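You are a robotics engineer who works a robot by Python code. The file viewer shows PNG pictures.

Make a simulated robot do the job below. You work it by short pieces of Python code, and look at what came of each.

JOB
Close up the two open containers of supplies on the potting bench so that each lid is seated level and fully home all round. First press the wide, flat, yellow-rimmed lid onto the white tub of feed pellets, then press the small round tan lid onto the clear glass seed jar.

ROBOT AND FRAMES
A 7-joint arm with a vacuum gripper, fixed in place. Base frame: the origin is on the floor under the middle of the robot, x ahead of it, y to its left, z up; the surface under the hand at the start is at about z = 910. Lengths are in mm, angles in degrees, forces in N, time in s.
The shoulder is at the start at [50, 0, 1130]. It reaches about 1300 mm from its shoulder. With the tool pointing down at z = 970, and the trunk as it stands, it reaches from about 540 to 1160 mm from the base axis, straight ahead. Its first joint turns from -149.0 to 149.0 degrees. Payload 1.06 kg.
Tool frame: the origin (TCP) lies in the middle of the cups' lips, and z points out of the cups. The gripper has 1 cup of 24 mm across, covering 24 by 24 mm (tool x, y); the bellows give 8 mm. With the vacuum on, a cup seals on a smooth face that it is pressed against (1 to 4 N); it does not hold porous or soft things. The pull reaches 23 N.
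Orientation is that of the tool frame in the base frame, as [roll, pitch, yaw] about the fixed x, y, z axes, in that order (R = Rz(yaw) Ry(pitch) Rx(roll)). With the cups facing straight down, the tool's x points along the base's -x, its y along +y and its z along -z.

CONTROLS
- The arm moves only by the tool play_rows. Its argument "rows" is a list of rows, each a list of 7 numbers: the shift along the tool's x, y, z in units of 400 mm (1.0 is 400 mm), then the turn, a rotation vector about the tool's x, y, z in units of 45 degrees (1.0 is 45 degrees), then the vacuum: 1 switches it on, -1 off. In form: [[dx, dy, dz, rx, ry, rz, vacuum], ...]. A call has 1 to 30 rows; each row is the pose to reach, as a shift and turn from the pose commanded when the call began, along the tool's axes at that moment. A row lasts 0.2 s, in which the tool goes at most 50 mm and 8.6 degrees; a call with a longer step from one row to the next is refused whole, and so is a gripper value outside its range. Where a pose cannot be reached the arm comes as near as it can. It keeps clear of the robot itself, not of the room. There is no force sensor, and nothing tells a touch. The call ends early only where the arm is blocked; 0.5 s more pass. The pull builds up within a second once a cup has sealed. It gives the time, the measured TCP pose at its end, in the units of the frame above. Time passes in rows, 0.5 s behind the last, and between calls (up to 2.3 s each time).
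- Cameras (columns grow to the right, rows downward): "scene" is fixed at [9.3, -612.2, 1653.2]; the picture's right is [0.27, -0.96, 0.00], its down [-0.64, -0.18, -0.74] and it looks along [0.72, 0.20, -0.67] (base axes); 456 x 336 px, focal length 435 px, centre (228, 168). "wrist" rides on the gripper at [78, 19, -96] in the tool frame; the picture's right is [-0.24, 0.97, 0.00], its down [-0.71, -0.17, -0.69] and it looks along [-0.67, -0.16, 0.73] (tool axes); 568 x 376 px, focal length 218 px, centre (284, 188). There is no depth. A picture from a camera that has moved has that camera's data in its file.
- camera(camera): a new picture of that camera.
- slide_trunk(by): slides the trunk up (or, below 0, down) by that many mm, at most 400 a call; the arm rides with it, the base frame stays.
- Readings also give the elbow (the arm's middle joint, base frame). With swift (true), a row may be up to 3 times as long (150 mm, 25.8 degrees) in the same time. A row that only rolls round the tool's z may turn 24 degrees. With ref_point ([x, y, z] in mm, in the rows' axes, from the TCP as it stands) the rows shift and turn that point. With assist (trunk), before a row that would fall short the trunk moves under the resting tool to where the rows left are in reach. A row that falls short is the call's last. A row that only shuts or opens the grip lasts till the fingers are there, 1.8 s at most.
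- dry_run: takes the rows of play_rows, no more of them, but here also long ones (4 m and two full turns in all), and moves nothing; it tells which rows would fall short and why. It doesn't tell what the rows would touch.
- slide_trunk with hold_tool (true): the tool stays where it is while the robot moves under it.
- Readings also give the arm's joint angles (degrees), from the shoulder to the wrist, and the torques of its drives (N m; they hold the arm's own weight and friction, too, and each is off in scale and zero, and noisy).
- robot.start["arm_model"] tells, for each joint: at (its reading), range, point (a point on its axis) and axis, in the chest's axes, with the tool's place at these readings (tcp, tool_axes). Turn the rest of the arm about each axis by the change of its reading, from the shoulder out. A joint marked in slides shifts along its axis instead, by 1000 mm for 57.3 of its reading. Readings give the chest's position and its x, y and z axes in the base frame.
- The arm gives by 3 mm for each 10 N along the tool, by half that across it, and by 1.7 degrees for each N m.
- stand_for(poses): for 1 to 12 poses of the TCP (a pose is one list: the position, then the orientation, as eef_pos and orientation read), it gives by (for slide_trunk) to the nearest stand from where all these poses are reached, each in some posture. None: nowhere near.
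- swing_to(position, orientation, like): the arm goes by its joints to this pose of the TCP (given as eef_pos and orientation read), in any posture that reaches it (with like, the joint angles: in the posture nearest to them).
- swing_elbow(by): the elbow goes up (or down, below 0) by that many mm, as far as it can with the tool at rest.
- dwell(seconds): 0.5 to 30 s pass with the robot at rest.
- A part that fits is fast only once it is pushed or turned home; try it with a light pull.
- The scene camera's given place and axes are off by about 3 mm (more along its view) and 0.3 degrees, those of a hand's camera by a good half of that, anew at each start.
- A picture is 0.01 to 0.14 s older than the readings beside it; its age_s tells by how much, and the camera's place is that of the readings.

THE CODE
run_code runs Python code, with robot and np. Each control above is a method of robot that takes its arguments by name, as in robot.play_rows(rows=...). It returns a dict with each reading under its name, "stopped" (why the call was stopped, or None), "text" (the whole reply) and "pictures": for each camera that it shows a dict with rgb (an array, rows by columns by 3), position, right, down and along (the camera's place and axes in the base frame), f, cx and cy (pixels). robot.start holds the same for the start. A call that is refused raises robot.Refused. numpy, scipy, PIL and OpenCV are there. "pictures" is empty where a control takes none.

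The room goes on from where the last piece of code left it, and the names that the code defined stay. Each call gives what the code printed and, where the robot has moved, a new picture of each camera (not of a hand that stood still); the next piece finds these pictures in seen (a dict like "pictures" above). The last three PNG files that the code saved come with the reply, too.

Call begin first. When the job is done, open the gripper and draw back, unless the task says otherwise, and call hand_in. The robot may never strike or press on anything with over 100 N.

Request:
begin()

```text
The code runs in /workdir/runs/start0.
t: 0.0
eef_pos: [797.5, -494.3, 1200.9]
orientation: [180.0, 0.0, -179.9]
joint angles: [33.5, 106.4, 12.2, 13.9, 0.0, -106.4, -33.5]
joint torques: [1.48, 27.29, 11.4, 7.66, -0.05, 0.04, 0.15]
elbow: [718.9, -442.5, 1365.7]
trunk travel left (down, up): [-625.0, 85.0]
chest position: [0.4, -0.0, 1129.3]
chest axes: [[1.0, -0.0002, 0.0], [0.0002, 1.0, 0.0], [0.0, 0.0, 1.0]]
at 0 s; pictures: scene, wrist
```

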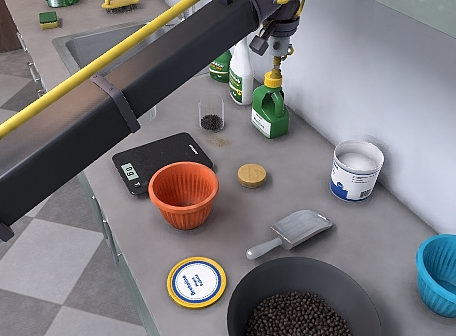

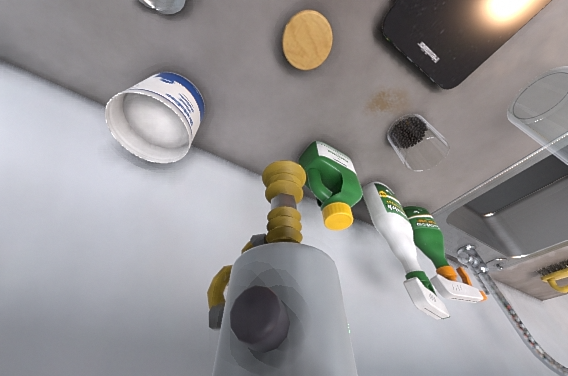

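```python
from PIL import Image
import cv2
s=robot.start
for k,v in s.items():
    if k!='pictures': print(k,v)
for k,p in s['pictures'].items():
    print(k,{a:b for a,b in p.items() if a!='rgb'})
def save(p,name,sc=3,box=None):
    im=Image.fromarray(p['rgb'])
    if box: im=im.crop(box)
    im=im.resize((int(im.width*sc),int(im.height*sc)),Image.BICUBIC)
    im.save(name)
save(s['pictures']['scene'],'a.png',3)
save(s['pictures']['wrist'],'b.png',2.5)
```

```text
stopped None
text t: 0.0
eef_pos: [797.5, -494.3, 1200.9]
orientation: [180.0, 0.0, -179.9]
joint angles: [33.5, 106.4, 12.2, 13.9, 0.0, -106.4, -33.5]
joint torques: [1.48, 27.29, 11.4, 7.66, -0.05, 0.04, 0.15]
elbow: [718.9, -442.5, 1365.7]
trunk travel left (down, up): [-625.0, 85.0]
chest position: [0.4, -0.0, 1129.3]
chest axes: [[1.0, -0.0002, 0.0], [0.0002, 1.0, 0.0], [0.0, 0.0, 1.0]]
t 0.0
eef_pos [797.5, -494.3, 1200.9]
orientation [180.0, 0.0, -179.9]
joint angles [33.5, 106.4, 12.2, 13.9, 0.0, -106.4, -33.5]
joint torques [1.48, 27.29, 11.4, 7.66, -0.05, 0.04, 0.15]
elbow [718.9, -442.5, 1365.7]
trunk travel left (down, up) [-625.0, 85.0]
chest position [0.4, -0.0, 1129.3]
chest axes [[1.0, -0.0002, 0.0], [0.0002, 1.0, 0.0], [0.0, 0.0, 1.0]]
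arm_model {'at': [33.51, 106.38, 12.18, 13.89, 0.0, -106.38, -33.5], 'range': [[-147.0, 147.0], [38.0, 138.0], [0.0, 18.0], [0.0, 18.0], [-164.0, 164.0], [-115.0, 115.0], [-172.0, 172.0]], 'point': [[50.0, 0.0, -129.9], [50.0, 0.1, 0.1], [508.0, -303.2, 161.6], [717.9, -442.2, 235.6], [717.9, -442.2, 235.6], [797.9, -495.2, 263.8], [797.9, -495.2, 198.8]], 'axis': [[0.0, 0.0, -1.0], [-0.5521, -0.8338, 0.0], [0.7999, -0.5296, 0.2821], [0.7999, -0.5296, 0.2821], [0.7999, -0.5296, 0.2821], [-0.5521, -0.8338, 0.0], [0.0, 0.0, -1.0]], 'slides': [False, False, True, True, False, False, False], 'tcp': [797.9, -495.2, 70.8], 'tool_axes': [[-1.0, 0.0002, 0.0], [0.0002, 1.0, 0.0], [0.0, 0.0, -1.0]]}
scene {'position': array([   9.3, -612.2, 1653.2]), 'right': array([ 0.2739, -0.9618,  0.    ]), 'down': array([-0.6416, -0.1827, -0.7449]), 'along': array([ 0.7164,  0.204 , -0.6672]), 'f': 435.1, 'cx': 228.0, 'cy': 168.0, 'age_s': 0.059}
wrist {'position': array([ 720.4, -476.5, 1295.9]), 'right': array([2.371e-01, 9.714e-01, 2.000e-04]), 'down': array([ 0.707 , -0.1727,  0.6859]), 'along': array([ 0.6664, -0.1625, -0.7277]), 'f': 217.6, 'cx': 284.0, 'cy': 188.0, 'age_s': 0.035}
at 0 s; pictures: a.png, b.png
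```

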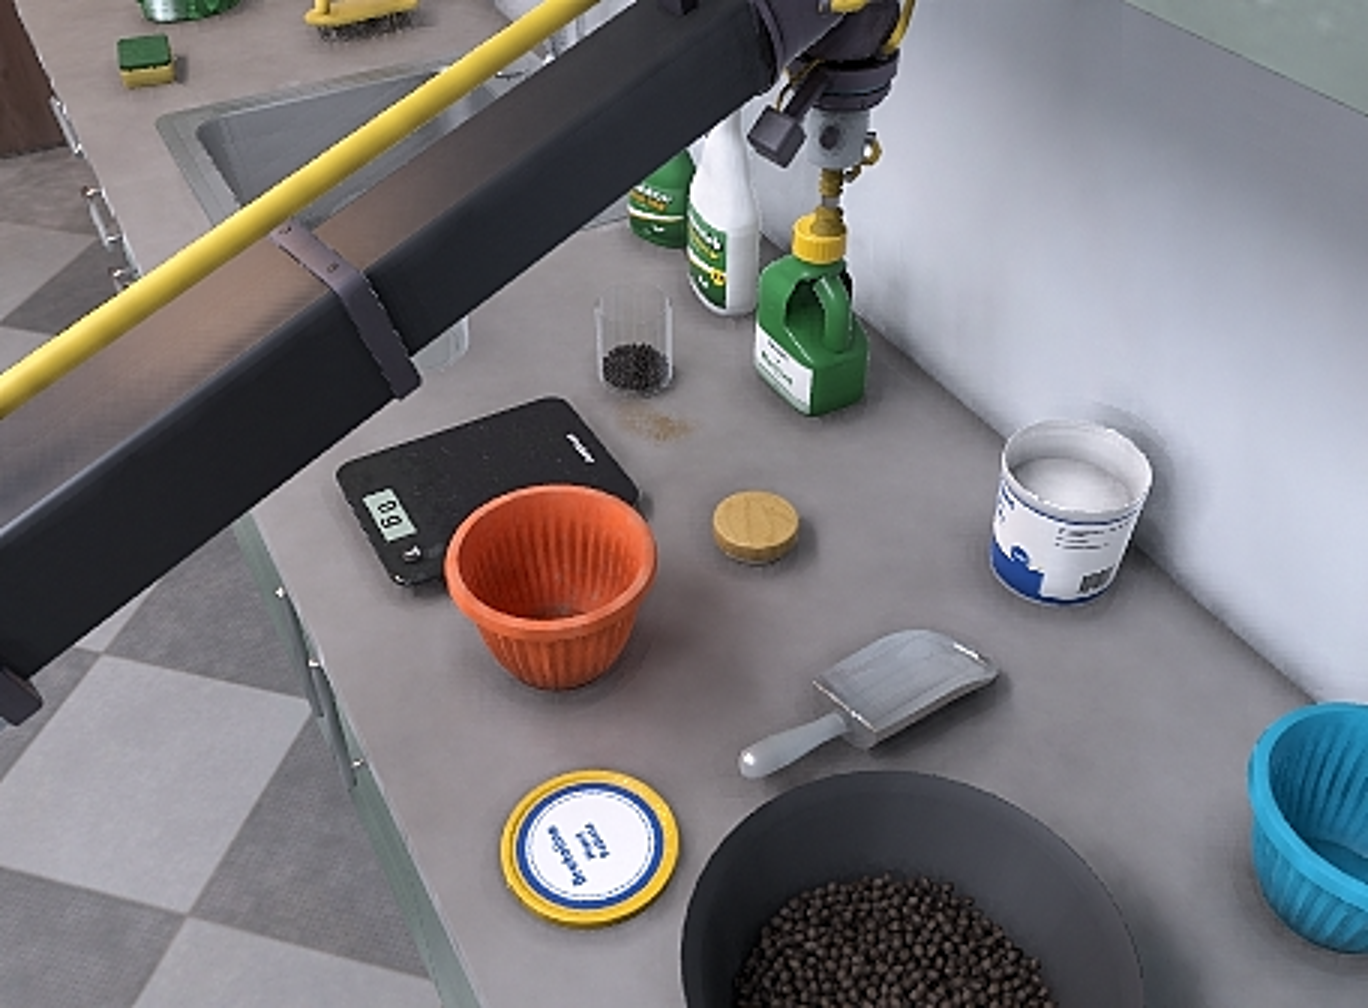

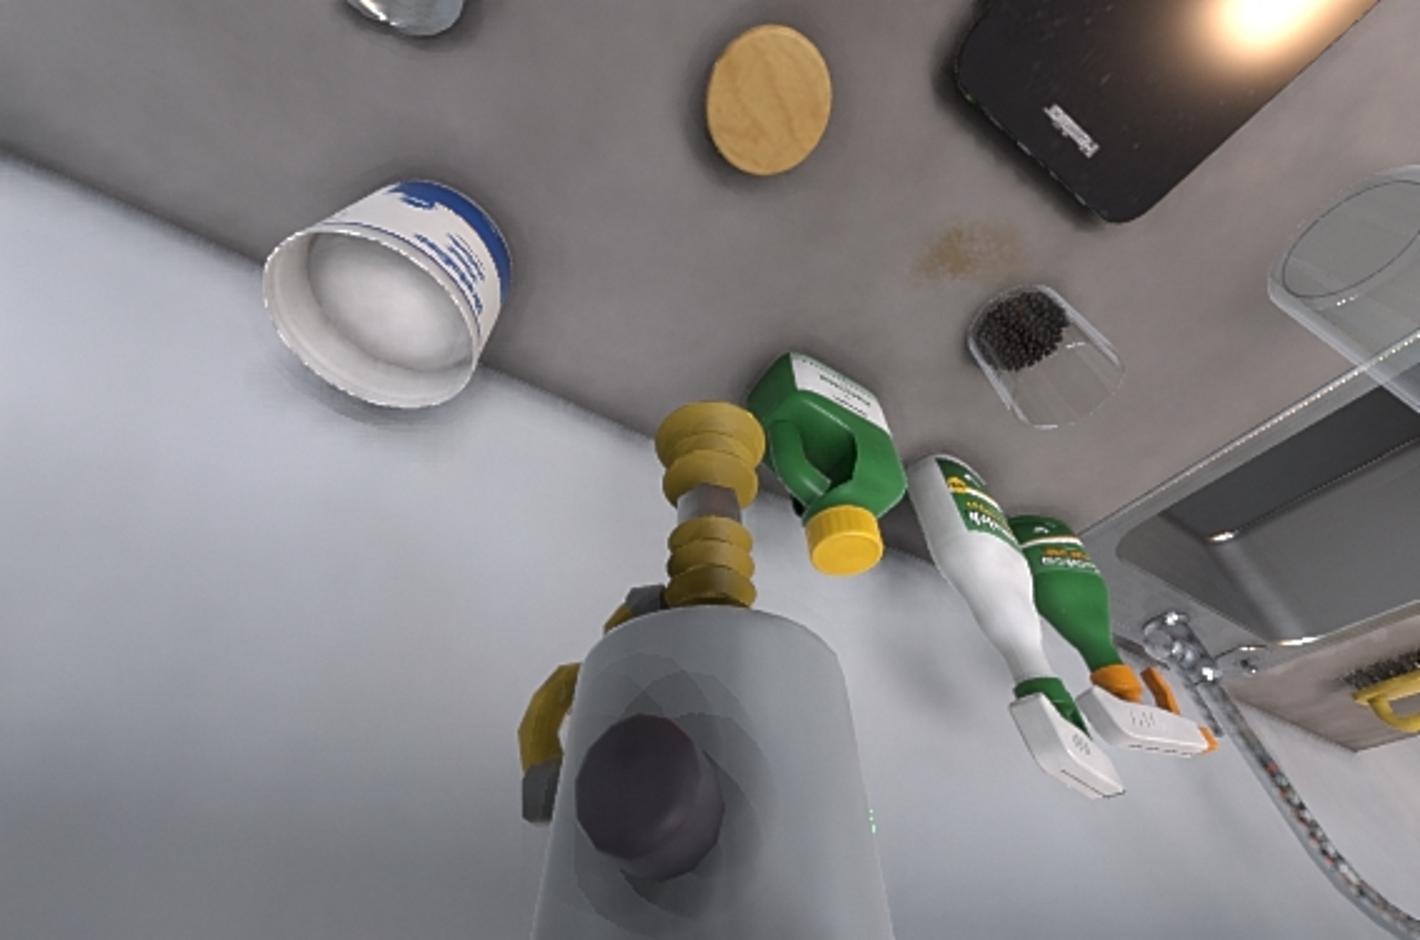

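```python
from scipy.spatial.transform import Rotation as Rot
from scipy.optimize import least_squares
def ray(p,u,v):
    d=p['along']+p['right']*(u-p['cx'])/p['f']+p['down']*(v-p['cy'])/p['f']
    return np.array(p['position'],float),d/np.linalg.norm(d)
def onz(p,u,v,z):
    o,d=ray(p,u,v); return o+d*(z-o[2])/d[2]
def proj(p,X):
    X=np.atleast_2d(X)-p['position']
    z=X@p['along']
    return np.c_[p['cx']+p['f']*(X@p['right'])/z,p['cy']+p['f']*(X@p['down'])/z]
def tri(obs):
    A=np.zeros((3,3));b=np.zeros(3)
    for p,u,v in obs:
        o,d=ray(p,u,v);M=np.eye(3)-np.outer(d,d);A+=M;b+=M@o
    X=np.linalg.solve(A,b)
    return X,[np.round(proj(p,X)[0]-[u,v],1) for p,u,v in obs]
S0=s['pictures']['scene'];W0=s['pictures']['wrist']
print('tan',tri([(S0,756/3,520/3),(W0,769/2.5,100/2.5)]))
print('tub',tri([(S0,1077/3,467/3),(W0,371/2.5,316/2.5)]))
print('jartop',tri([(S0,634/3,303/3),(W0,1065/2.5,385/2.5)]))
print('jarseeds',tri([(S0,635/3,366/3),(W0,1020/2.5,332/2.5)]))
print('greencap',tri([(S0,819/3,228/3),(W0,846/2.5,550/2.5)]))
print('ylid',onz(S0,590/3,847/3,920))
for n,(u,v) in dict(pot=(552,555),bowl=(910,960),scoop=(900,690),blue=(1350,790)).items():
    print(n,onz(S0,u/3,v/3,910),onz(S0,u/3,v/3,1010))
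print('wall',onz(S0,1000/3,440/3,910),onz(S0,1300/3,690/3,910),onz(W0,0,150/2.5,910),onz(W0,640/2.5,435/2.5,910))
print('edge',onz(S0,250/3,530/3,910),onz(S0,470/3,1000/3,910))
```

```text
tan (array([ 784.88183692, -455.43505476,  928.73049769]), [array([1. , 0.1]), array([ 1.7, -0.9])])
tub (array([ 815.80514055, -692.41062183, 1016.90594064]), [array([ 0.5, -0.4]), array([ 0.6, -0.9])])
jartop (array([ 992.82615233, -284.48508727,  976.96792465]), [array([0.4, 0.4]), array([0.8, 0.3])])
jarseeds (array([ 990.56446176, -285.50528439,  905.81674619]), [array([0.7, 0.5]), array([1.4, 0.1])])
greencap (array([ 997.59064218, -454.89125818, 1083.63003616]), [array([ 1.4, -0.7]), array([ 1.8, -1.8])])
ylid [ 457.98366773 -420.81220018  920.        ]
pot [ 717.62856042 -298.26608234  910.        ] [ 622.3206271  -340.50692164 1010.        ]
bowl [ 441.77895332 -633.31706876  910.        ] [ 383.58749028 -630.47569783 1010.        ]
scoop [ 653.47084361 -594.12505548  910.        ] [ 566.79554172 -596.55709861 1010.        ]
blue [ 649.72073632 -904.64945379  910.        ] [ 563.55002369 -865.29941964 1010.        ]
wall [ 968.72731976 -635.63182548  910.        ] [ 734.13376779 -877.37295793  910.        ] [ 700.29968062 -929.69356756  910.        ] [1015.58067653 -614.68264874  910.        ]
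edge [676.78212575 -45.40461747 910.        ] [ 343.80217547 -383.62137157  910.        ]
at 0 s; pictures: none, as the robot has not moved
```

```python
cur=dict(s)
views=[]
def Rof(o): return Rot.from_euler('xyz',o,degrees=True)
def Rdown(yaw): # yaw 0 = start orientation; + is ccw seen from above
    return Rot.from_euler('z',yaw,degrees=True)*Rot.from_euler('xyz',[180,0,180],degrees=True)
def show(r):
    print('t',r['t'],'pos',r['eef_pos'],'ori',r['orientation'],'stopped',r['stopped']);print('  j',r['joint angles'],'tq',r['joint torques'],'chest',r['chest position'])
def mkrows(p0,R0,p1,R1,vac,step=35,astep=6):
    d=R0.inv().apply(np.array(p1,float)-p0); rv=(R0.inv()*R1).as_rotvec(degrees=True)
    n=int(max(1,np.ceil(np.linalg.norm(d)/step),np.ceil(np.linalg.norm(rv)/astep)))
    return [list(d*k/n/400)+list(rv*k/n/45)+[vac] for k in range(1,n+1)]
VAC=-1
CMD=[np.array(s['eef_pos'],float),Rof(s['orientation'])]
def goto(p,R=None,step=35,astep=6,quiet=False):
    global cur
    if R is None: R=CMD[1]
    p=np.array(p,float)
    while True:
        rows=mkrows(CMD[0],CMD[1],p,R,VAC,step,astep)
        part=[[float(x) for x in r] for r in rows[:30]]
        r=robot.play_rows(rows=part); cur=r
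        l=np.array(part[-1])
        CMD[0]=CMD[0]+CMD[1].apply(l[:3]*400); CMD[1]=CMD[1]*Rot.from_rotvec(l[3:6]*45,degrees=True)
        if r['stopped']:
            print('STOPPED',r['text']); CMD[0]=np.array(r['eef_pos'],float);CMD[1]=Rof(r['orientation']); break
        if len(rows)<=30: break
    if not quiet: show(r)
    return r
def snap(cam='wrist'):
    r=robot.camera(camera=cam); p=dict(r['pictures'][cam])
    p['tcp']=np.array(cur['eef_pos'],float);p['R']=Rof(cur['orientation']);p['cam']=cam
    views.append(p); return p
print(robot.dry_run(rows=[[float(x) for x in r] for r in mkrows(CMD[0],CMD[1],[500,-430,1150],Rdown(0),-1)])['text'])
r=goto([500,-430,1150],Rdown(0))
print(r['text'])
print(r['pictures'].keys())
w=snap(); save(w,'a.png',2.5)
```

```text
every row is in reach
t 2.3 pos [500.9, -429.8, 1147.8] ori [180.0, 0.1, -179.9] stopped None
  j [43.7, 108.8, 4.3, 5.9, 0.1, -108.7, -43.7] tq [1.26, 17.92, 12.21, 8.88, -0.08, 0.06, 0.1] chest [0.7, -0.0, 1129.3]
t: 2.3
eef_pos: [500.9, -429.8, 1147.8]
orientation: [180.0, 0.1, -179.9]
joint angles: [43.7, 108.8, 4.3, 5.9, 0.1, -108.7, -43.7]
joint torques: [1.26, 17.92, 12.21, 8.88, -0.08, 0.06, 0.1]
elbow: [430.8, -366.1, 1311.8]
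joints allow a turn about the tool's z of: [210.0, -120.0]
trunk travel left (down, up): [-625.0, 85.0]
chest position: [0.7, -0.0, 1129.3]
chest axes: [[1.0, 0.0, -0.0003], [0.0, 1.0, 0.0001], [0.0003, -0.0001, 1.0]]
dict_keys([])
at 2 s; pictures: scene, wrist, a.png
```

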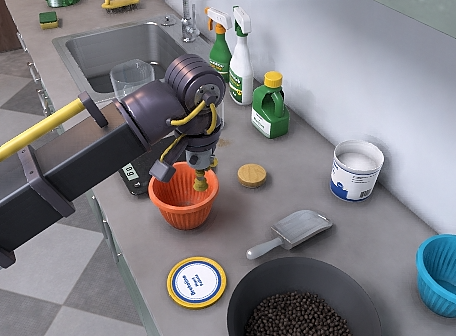

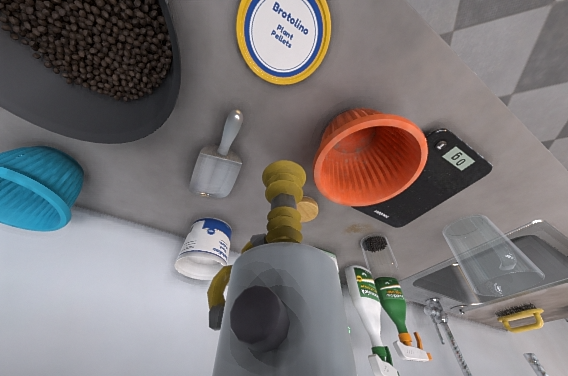

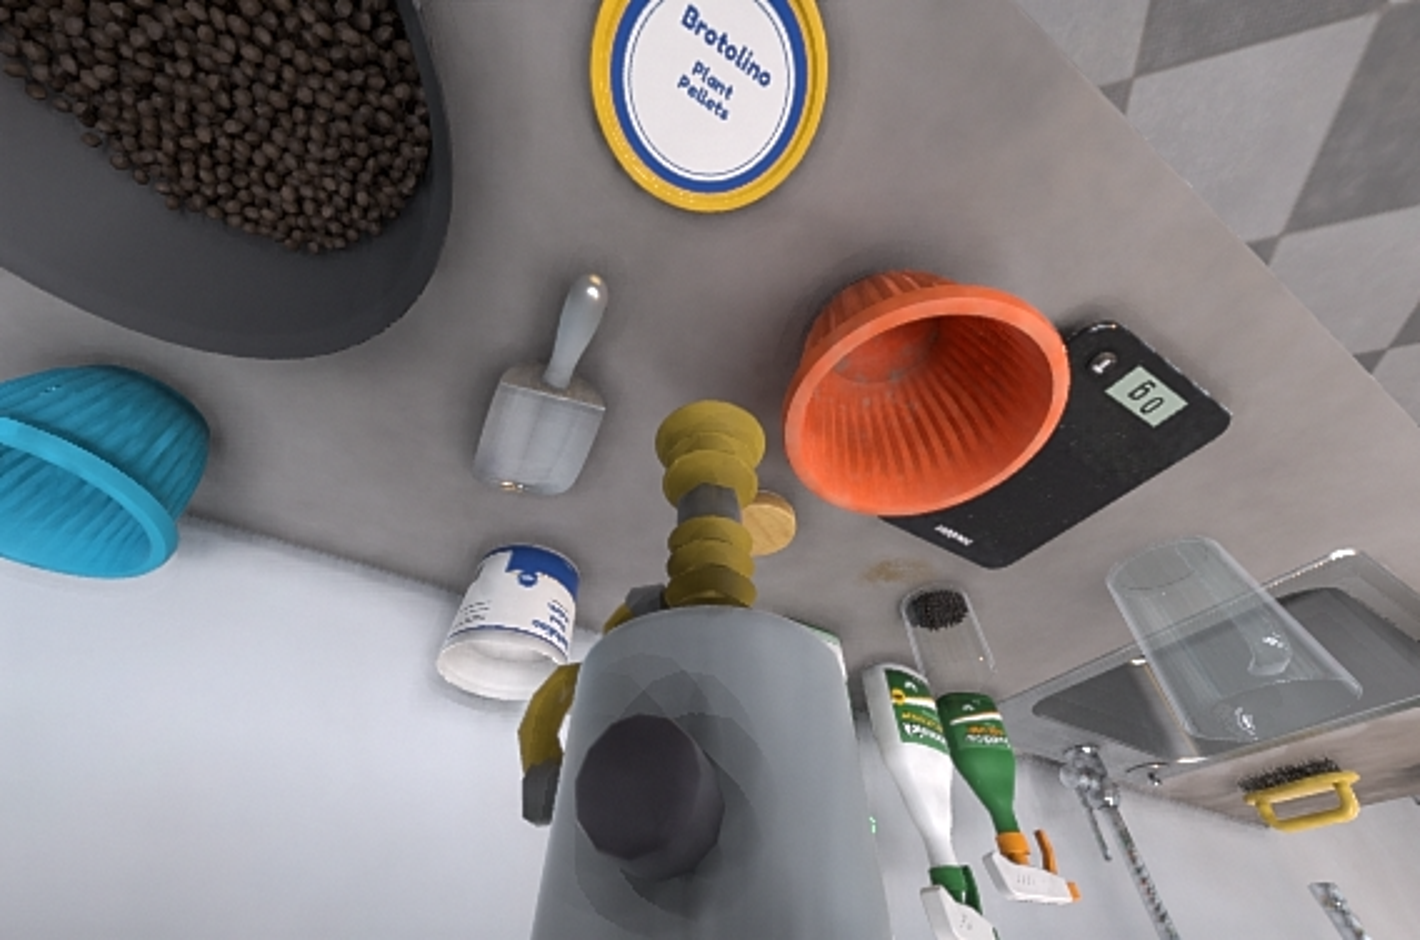

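```python
print(tri([(S0,590/3,847/3),(w,710/2.5,70/2.5)]))
LV=[]
for yaw,z in [(0,1030),(0,980),(90,980),(-90,980),(-180,980)]:
    goto([468,-418,z],Rdown(yaw)) if yaw!=-90 else (goto([468,-418,z],Rdown(0),quiet=True),goto([468,-418,z],Rdown(-90)))
    LV.append(snap())
def sheet(ps,name,cols=2,sc=1.25):
    ims=[cv2.resize(p['rgb'] if isinstance(p,dict) else p,None,fx=sc,fy=sc,interpolation=cv2.INTER_CUBIC) for p in ps]
    while len(ims)%cols: ims.append(np.zeros_like(ims[0]))
    Image.fromarray(np.vstack([np.hstack(ims[i:i+cols]) for i in range(0,len(ims),cols)])).save(name)
sheet(LV[:4],'a.png')
```

```text
(array([ 461.58553658, -420.43924003,  915.09665138]), [array([ 0.5, -0.1]), array([ 0.6, -0.8])])
t 3.6 pos [469.0, -419.4, 1029.5] ori [180.0, 0.0, -179.9] stopped None
  j [45.0, 98.9, 2.7, 4.2, 0.0, -98.8, -45.0] tq [0.93, 18.29, 6.19, 3.96, -0.15, 0.13, 0.0] chest [0.4, 0.1, 1129.4]
t 4.4 pos [467.7, -419.6, 979.7] ori [180.0, 0.0, -179.9] stopped None
  j [45.1, 94.1, 2.5, 4.0, 0.0, -94.2, -45.1] tq [1.19, 16.56, 3.1, 3.33, -0.06, 0.21, 0.14] chest [0.3, 0.1, 1129.4]
t 7.7 pos [467.8, -418.7, 979.6] ori [179.9, 0.0, -90.3] stopped None
  j [45.0, 94.1, 2.6, 4.0, -0.1, -94.3, -134.7] tq [1.31, 16.65, 3.47, 2.05, -0.03, 0.25, -0.15] chest [0.4, 0.1, 1129.3]
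t 14.3 pos [467.9, -418.9, 979.8] ori [-179.9, 0.0, 89.9] stopped None
  j [45.0, 94.1, 2.7, 3.9, -0.1, -94.3, 45.1] tq [0.68, 17.38, 3.31, 1.61, 0.07, 0.14, 0.16] chest [0.4, 0.1, 1129.3]
t 17.8 pos [467.7, -419.1, 979.4] ori [179.9, 0.0, -0.1] stopped None
  j [45.0, 94.1, 2.7, 3.8, 0.0, -94.0, 135.1] tq [0.81, 17.09, 3.28, 3.4, -0.04, 0.11, 0.12] chest [0.4, 0.1, 1129.3]
at 18 s; pictures: scene, wrist, a.png
```

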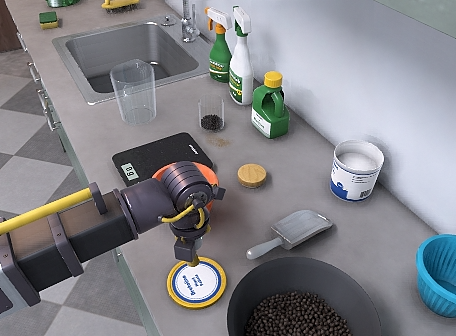

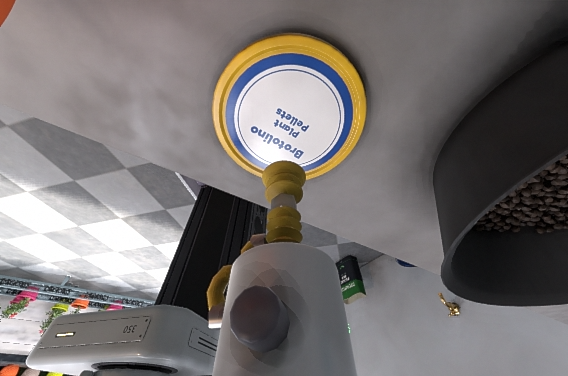

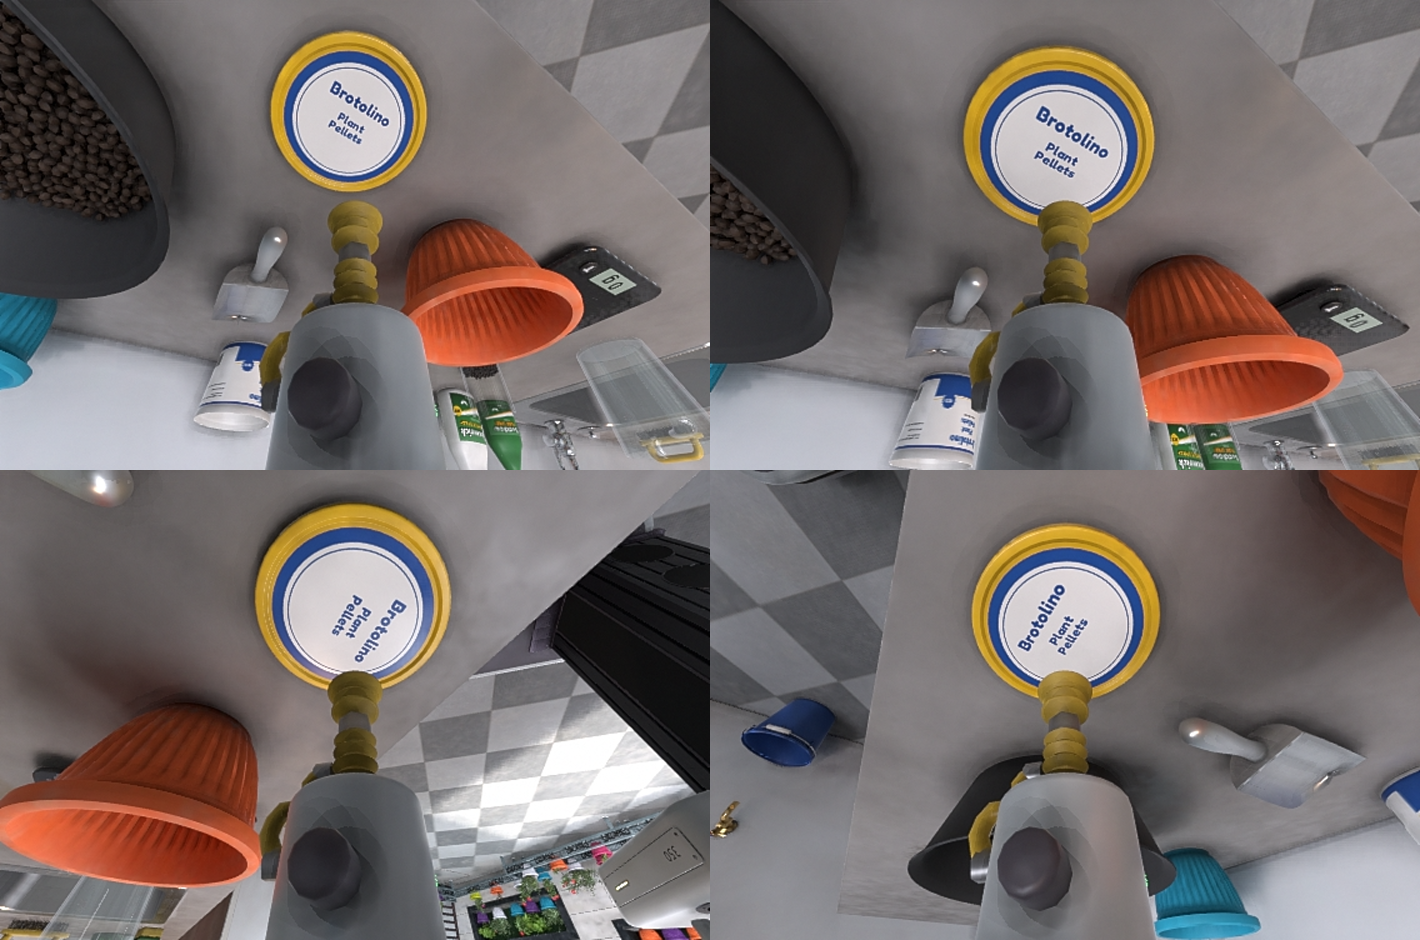

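```python
from scipy.ndimage import map_coordinates, gaussian_filter
def corr(p,c):
    # c: 3 shift (camera axes), 3 rotvec(deg, camera axes)
    M=np.c_[p['right'],p['down'],p['along']].astype(float)
    U,_,Vt=np.linalg.svd(M);M=U@Vt
    q=dict(p);q['position']=np.array(p['position'],float)+M@c[:3]
    M=M@Rot.from_rotvec(c[3:6],degrees=True).as_matrix()
    q['right'],q['down'],q['along']=M.T
    if len(c)>6: q['f']=p['f']*(1+c[6]/100)
    return q
def circ(C,r,n=120,tilt=None):
    a=np.linspace(0,2*np.pi,n,endpoint=False)
    P=np.c_[r*np.cos(a),r*np.sin(a),0*a]
    if tilt is not None: P=Rot.from_rotvec([tilt[0],tilt[1],0],degrees=True).apply(P)
    return np.array(C)+P
gm=np.zeros((376,568),np.uint8)
cv2.fillPoly(gm,[np.array([[258,172],[268,159],[284,156],[300,160],[310,174],[306,240],[336,252],[345,280],[360,376],[208,376],[203,295],[215,268],[245,236],[263,230]])],1)
def edges(p,C,r,chan,sign,rng=4,thr=5,n=120,mask=True):
    P=proj(p,circ(C,r,n));Q=proj(p,circ(C,r+0.5,n))
    T=np.roll(P,-1,0)-np.roll(P,1,0);N=np.c_[T[:,1],-T[:,0]];N/=np.linalg.norm(N,axis=1)[:,None]
    N*=np.sign(np.sum(N*(Q-P),1))[:,None]
    I=gaussian_filter(chan(p['rgb'].astype(float)),0.6)
    ts=np.arange(-rng,rng+.01,0.1);out=[]
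    H,Wd=I.shape
    for a,b in zip(P,N):
        if not(rng+1<a[0]<Wd-rng-1 and rng+1<a[1]<H-rng-1): continue
        if mask and p.get('cam')=='wrist' and gm[int(a[1]),int(a[0])]: continue
        X=a+ts[:,None]*b
        f=lambda X: map_coordinates(I,[X[:,1]-PO,X[:,0]-PO],order=3 if False else 1)
        g=(f(X+0.7*b)-f(X-0.7*b))/1.4
        g=g*sign if sign else abs(g)
        i=np.argmax(g)
        if g[i]<thr or i<3 or i>len(ts)-4: continue
        m=(g>0.5*g[i])&(abs(ts-ts[i])<1.5); ww=g[m]-0.5*g[i]
        out.append(a+b*np.sum(ts[m]*ww)/ww.sum())
    return np.array(out).reshape(-1,2)
PO=0.5 # pixel centre offset
def cres(p,E,C,r,tilt=None):
    # approx pixel distance of points E from projected circle
    P=proj(p,circ(C,r,360,tilt));T=np.roll(P,-1,0)-np.roll(P,1,0);N=np.c_[T[:,1],-T[:,0]];N/=np.linalg.norm(N,axis=1)[:,None]
    i=np.argmin(((E[:,None]-P[None])**2).sum(2),1)
    return np.sum((E-P[i])*N[i],1)
def overlay(p,circs=(),pts=(),box=None,sc=4):
    im=p['rgb'];x0=y0=0
    if box: x0,y0,x1,y1=[int(v) for v in box]; x0=max(x0,0);y0=max(y0,0); im=im[y0:y1,x0:x1]
    im=cv2.resize(np.ascontiguousarray(im),None,fx=sc,fy=sc,interpolation=cv2.INTER_CUBIC)
    for C,r in circs:
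        for u,v in proj(p,circ(C,r,72)): cv2.circle(im,(int((u-x0)*sc),int((v-y0)*sc)),1,(255,0,0),-1)
    for E in pts:
        for u,v in E: cv2.circle(im,(int((u-x0)*sc),int((v-y0)*sc)),1,(0,255,0),-1)
    return im
# initial: blue mask contours
def blue_contours(p):
    im=p['rgb'].astype(int); m=((im[...,2]-im[...,0])>45).astype(np.uint8)
    c=proj(p,[463,-420,915])[0]
    n,l,st,ce=cv2.connectedComponentsWithStats(m)
    best=max([i for i in range(1,n) if np.linalg.norm(ce[i]-c)<45],key=lambda i:st[i,4])
    ys,xs=np.nonzero(l==best); return np.c_[xs+.5,ys+.5]
Bs=[blue_contours(p)[::10] for p in LV]
f=lambda x:np.concatenate([cres(p,E,x[:3],x[3]) for p,E in zip(LV,Bs)])
x=least_squares(f,[463,-420,915,40],loss='soft_l1').x;print(x)
yb=lambda I:I[...,0]-I[...,2]
lum=lambda I:I.mean(2)
red=lambda I:I[...,0]
C=x[:3];r0=x[3]
Ein=[edges(p,C,r0-2.5,red,-1,rng=4,thr=15) for p in LV]
Eout=[edges(p,C,r0+2.5,yb,1,rng=4,thr=15) for p in LV]
def f(x):
    c=x[5:11];res=[]
    for p,a,b in zip(LV,Ein,Eout):
        q=corr(p,c);res+= [cres(q,a,x[:3],x[3]),cres(q,b,x[:3],x[4])]
    return np.concatenate(res+[c[:3]/2*1.5,c[3:]/0.2*1.5])
sol=least_squares(f,np.r_[C,r0-2.5,r0+2.5,np.zeros(6)],loss='soft_l1',f_scale=0.4);print(sol.x.round(2),np.std(sol.fun))
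x=sol.x
sheet([overlay(corr(p,x[5:]),[(x[:3],x[3]),(x[:3],x[4])],[a,b],(195,15,375,195),3) for p,a,b in zip(LV,Ein,Eout)],'a.png',3,1)
```

```text
[ 468.58248988 -424.18556588  919.85814137   44.77994701]
[ 4.6858e+02 -4.2429e+02  9.1798e+02  4.2660e+01  4.9060e+01 -1.7500e+00
  6.7000e-01 -1.7700e+00  3.3000e-01  6.2000e-01  1.4000e-01] 0.5769270471254961
at 18 s; pictures: a.png
```

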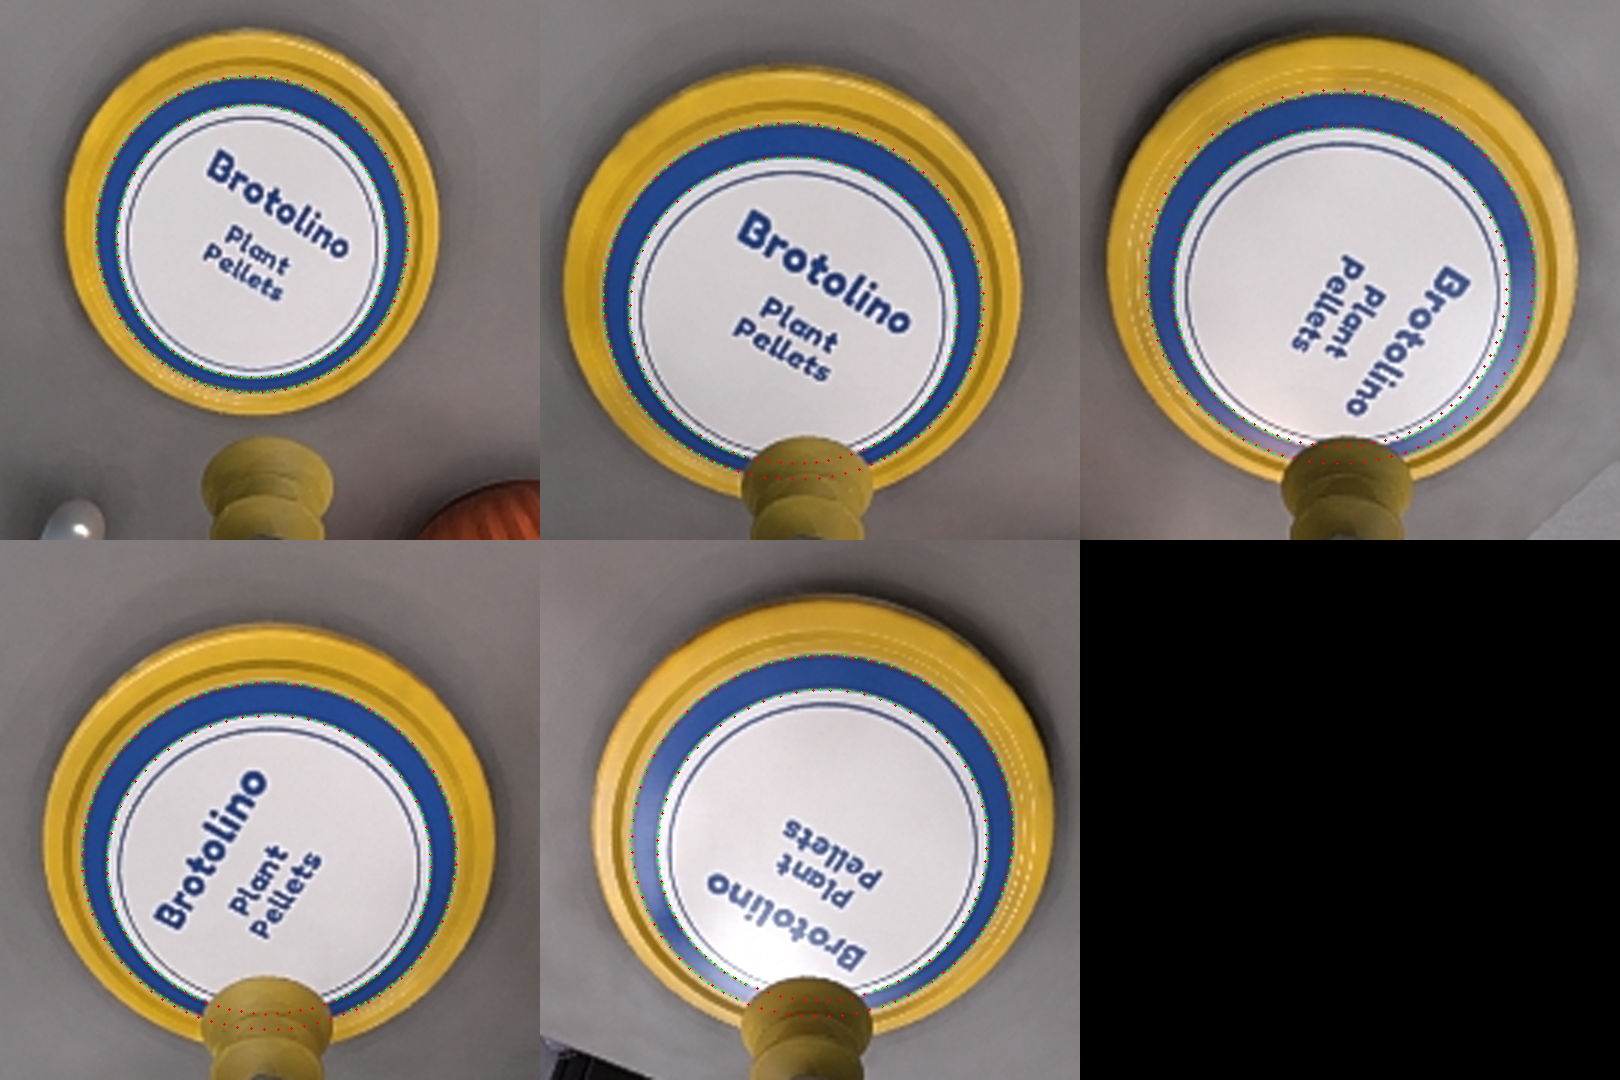

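```python
LID=x[:3].copy()
n=np.array([-0.7071,0.7071,0])
for u,v in [(1130/3,0),(1367/3,112/3)]:
    o,d=ray(S0,u,v)
    for off in (-1145,-1000,-850):
        t=(off-n@o)/(n@d);print(off,(o+t*d).round(0))
goto([468,-418,1120],Rdown(-180))
goto([560,-480,1150],Rdown(-45))
goto([720,-600,1130],Rdown(-45))
TV=[snap()];save(TV[0],'a.png',2.5)
```

```text
-1145 [ 959. -661. 1313.]
-1000 [ 763. -651. 1383.]
-850 [ 562. -640. 1455.]
-1145 [ 819. -800. 1312.]
-1000 [ 653. -762. 1382.]
-850 [ 480. -722. 1455.]
t 19.0 pos [467.6, -418.6, 1119.4] ori [180.0, 0.0, 0.0] stopped None
  j [45.1, 107.1, 3.4, 4.5, 0.0, -107.0, 134.8] tq [0.46, 17.81, 10.37, 8.55, 0.05, 0.01, 0.12] chest [0.4, -0.0, 1129.3]
t 24.1 pos [562.4, -480.5, 1149.9] ori [179.9, 0.0, 135.0] stopped None
  j [43.2, 106.8, 6.8, 7.7, 0.0, -106.8, 1.8] tq [1.08, 19.71, 10.51, 8.04, 0.0, 0.06, 0.03] chest [0.4, 0.1, 1129.3]
t 25.7 pos [720.8, -601.7, 1130.1] ori [179.9, -0.1, 134.9] stopped None
  j [41.9, 102.1, 12.2, 13.1, 0.0, -102.1, 3.3] tq [0.12, 26.04, 8.01, 5.48, -0.07, 0.25, 0.09] chest [0.2, 0.2, 1129.3]
at 26 s; pictures: scene, wrist, a.png
```

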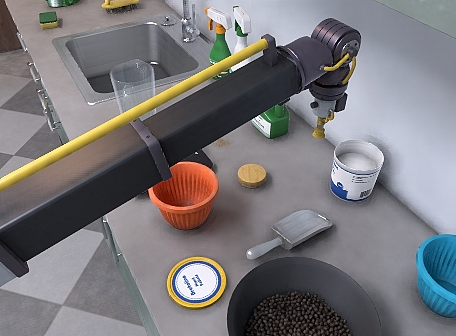

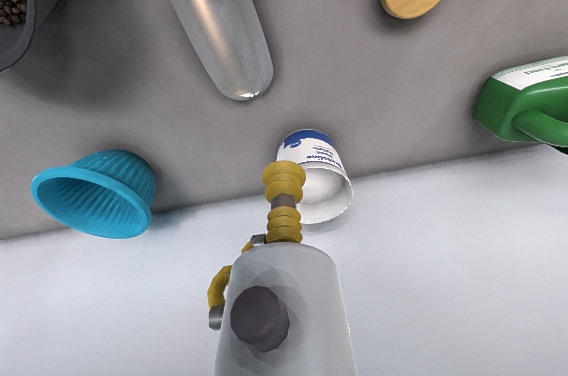

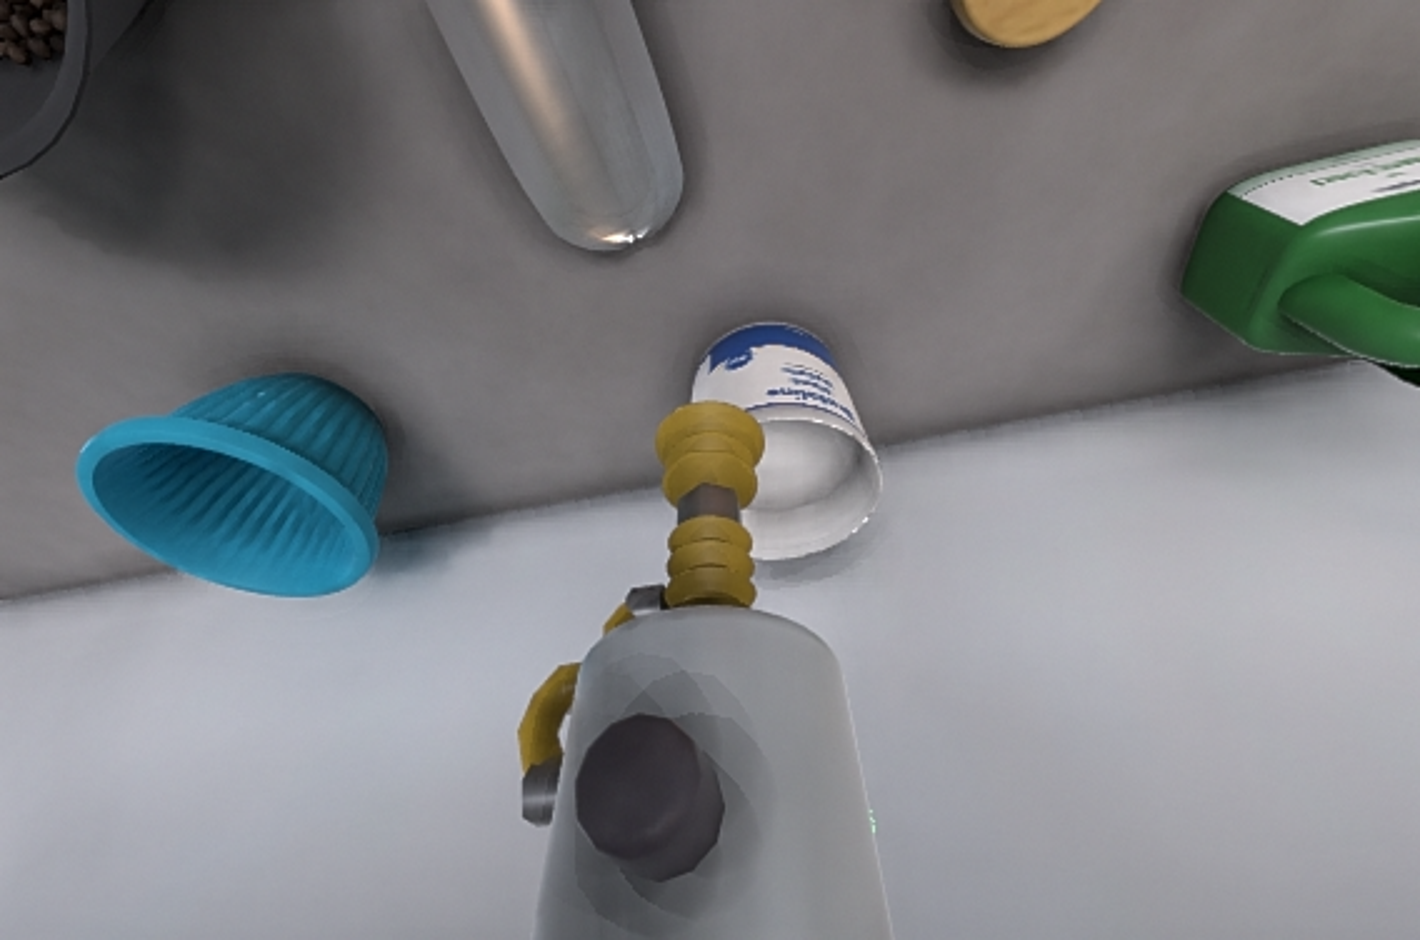

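```python
c0=x[5:].copy()
q=corr(TV[0],c0)
for u,v in [(0,602),(600,497),(950,440),(1340,365)]:
    for z in (905,910):
        P=onz(q,u/2.5,v/2.5,z);print(P.round(0),(n@P).round(0),end=' | ')
    print()
goto([780,-657,1075],Rdown(-45));TV.append(snap())
save(snap('scene'),'b.png',4,(250,20,456,240))
save(TV[-1],'a.png',2.5)
```

```text
[  311. -1317.   905.] -1152.0 | [  317. -1305.   910.] -1147.0 | 
[ 773. -862.  905.] -1156.0 | [ 772. -857.  910.] -1151.0 | 
[ 979. -665.  905.] -1162.0 | [ 974. -663.  910.] -1158.0 | 
[1159. -478.  905.] -1157.0 | [1152. -478.  910.] -1153.0 | 
t 26.7 pos [781.2, -657.5, 1075.4] ori [179.9, -0.1, 134.9] stopped None
  j [42.0, 98.0, 14.2, 15.2, 0.0, -98.1, 3.1] tq [0.78, 28.79, 6.23, 4.92, -0.06, 0.19, 0.06] chest [0.3, 0.2, 1129.3]
at 27 s; pictures: scene, wrist, b.png, a.png
```

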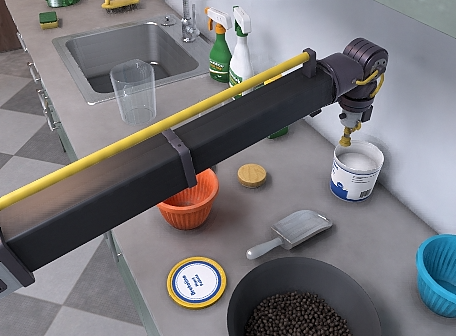

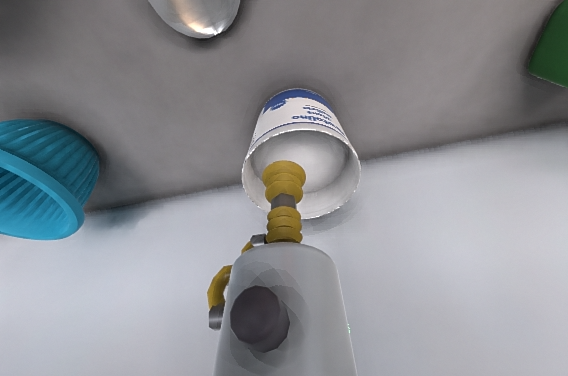

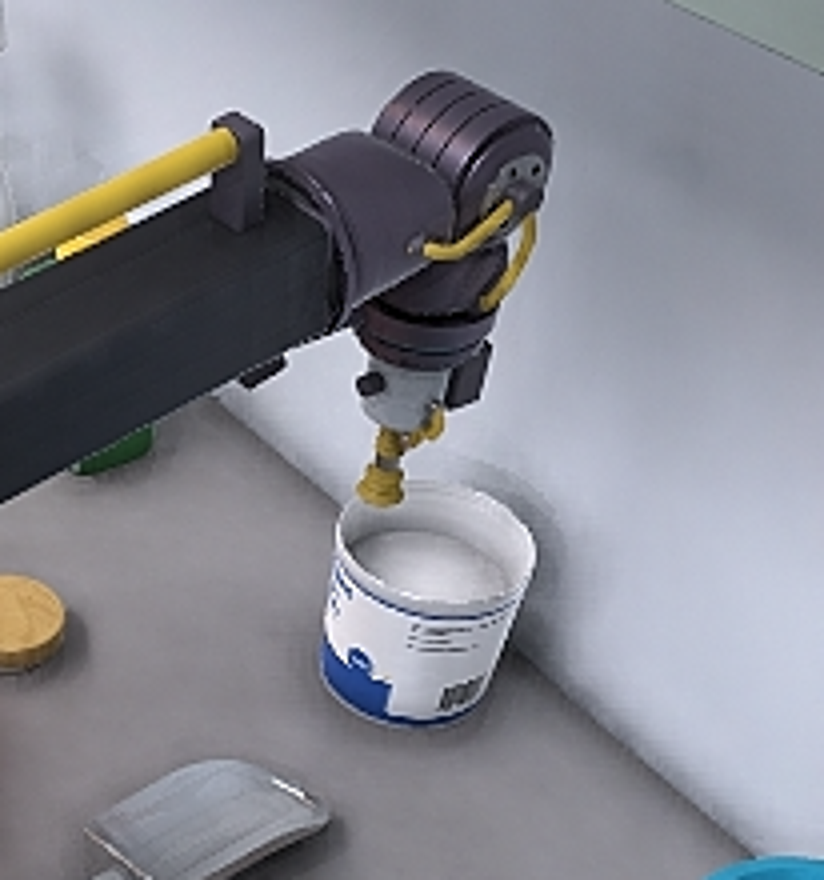

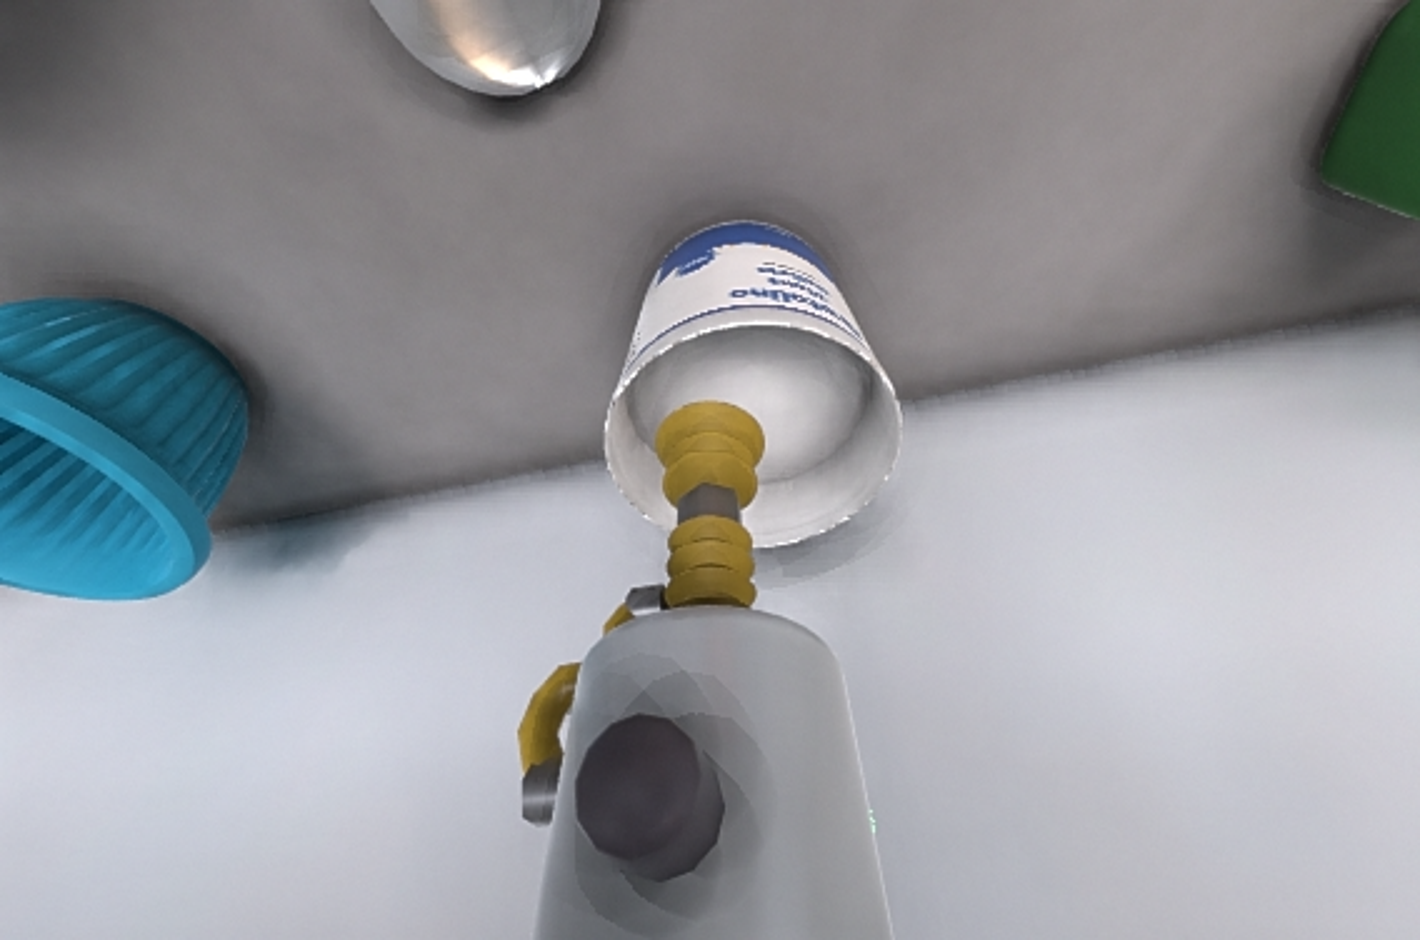

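```python
for yaw,z in [(-45,1075),(-121,1075),(-121,1045),(-31,1045),(59,1045),(59,1075)]:
    goto([810,-688,z],Rdown(yaw));TV.append(snap())
sheet(TV[2:],'a.png',2,1.25)
```

```text
t 27.7 pos [809.0, -688.9, 1075.7] ori [179.9, 0.0, 134.9] stopped None
  j [42.2, 97.6, 15.5, 16.4, 0.0, -97.6, 2.9] tq [0.95, 29.58, 5.64, 4.24, -0.17, 0.3, -0.01] chest [0.4, 0.1, 1129.3]
t 30.8 pos [809.1, -688.6, 1075.6] ori [-179.8, 0.0, 58.8] stopped None
  j [42.2, 97.6, 15.5, 16.3, 0.0, -97.8, 79.0] tq [0.68, 30.74, 5.14, 4.5, 0.0, 0.01, -0.08] chest [0.5, -0.0, 1129.3]
t 31.5 pos [810.5, -688.6, 1044.1] ori [-179.9, 0.0, 59.1] stopped None
  j [42.2, 96.0, 15.4, 16.2, 0.0, -96.1, 78.8] tq [1.04, 29.81, 4.86, 4.11, -0.2, 0.18, 0.08] chest [0.1, 0.3, 1129.4]
t 34.9 pos [811.0, -689.0, 1044.1] ori [180.0, 0.0, 148.8] stopped None
  j [42.2, 96.0, 15.4, 16.2, 0.0, -96.0, -11.0] tq [0.71, 29.83, 5.0, 2.89, 0.03, 0.05, 0.16] chest [0.4, -0.0, 1129.3]
t 38.5 pos [810.2, -689.9, 1042.7] ori [179.8, -0.1, -121.0] stopped None
  j [42.2, 96.0, 15.5, 16.2, 0.0, -96.1, -101.3] tq [0.7, 29.15, 4.72, 3.68, -0.17, 0.13, 0.04] chest [0.4, -0.0, 1129.3]
t 39.1 pos [811.0, -688.4, 1074.3] ori [179.8, 0.1, -121.0] stopped None
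  j [42.1, 97.7, 15.5, 16.3, -0.1, -97.8, -101.1] tq [1.64, 30.56, 4.5, 3.99, 0.04, -0.01, 0.12] chest [0.7, -0.2, 1129.3]
at 39 s; pictures: scene, wrist, a.png
```

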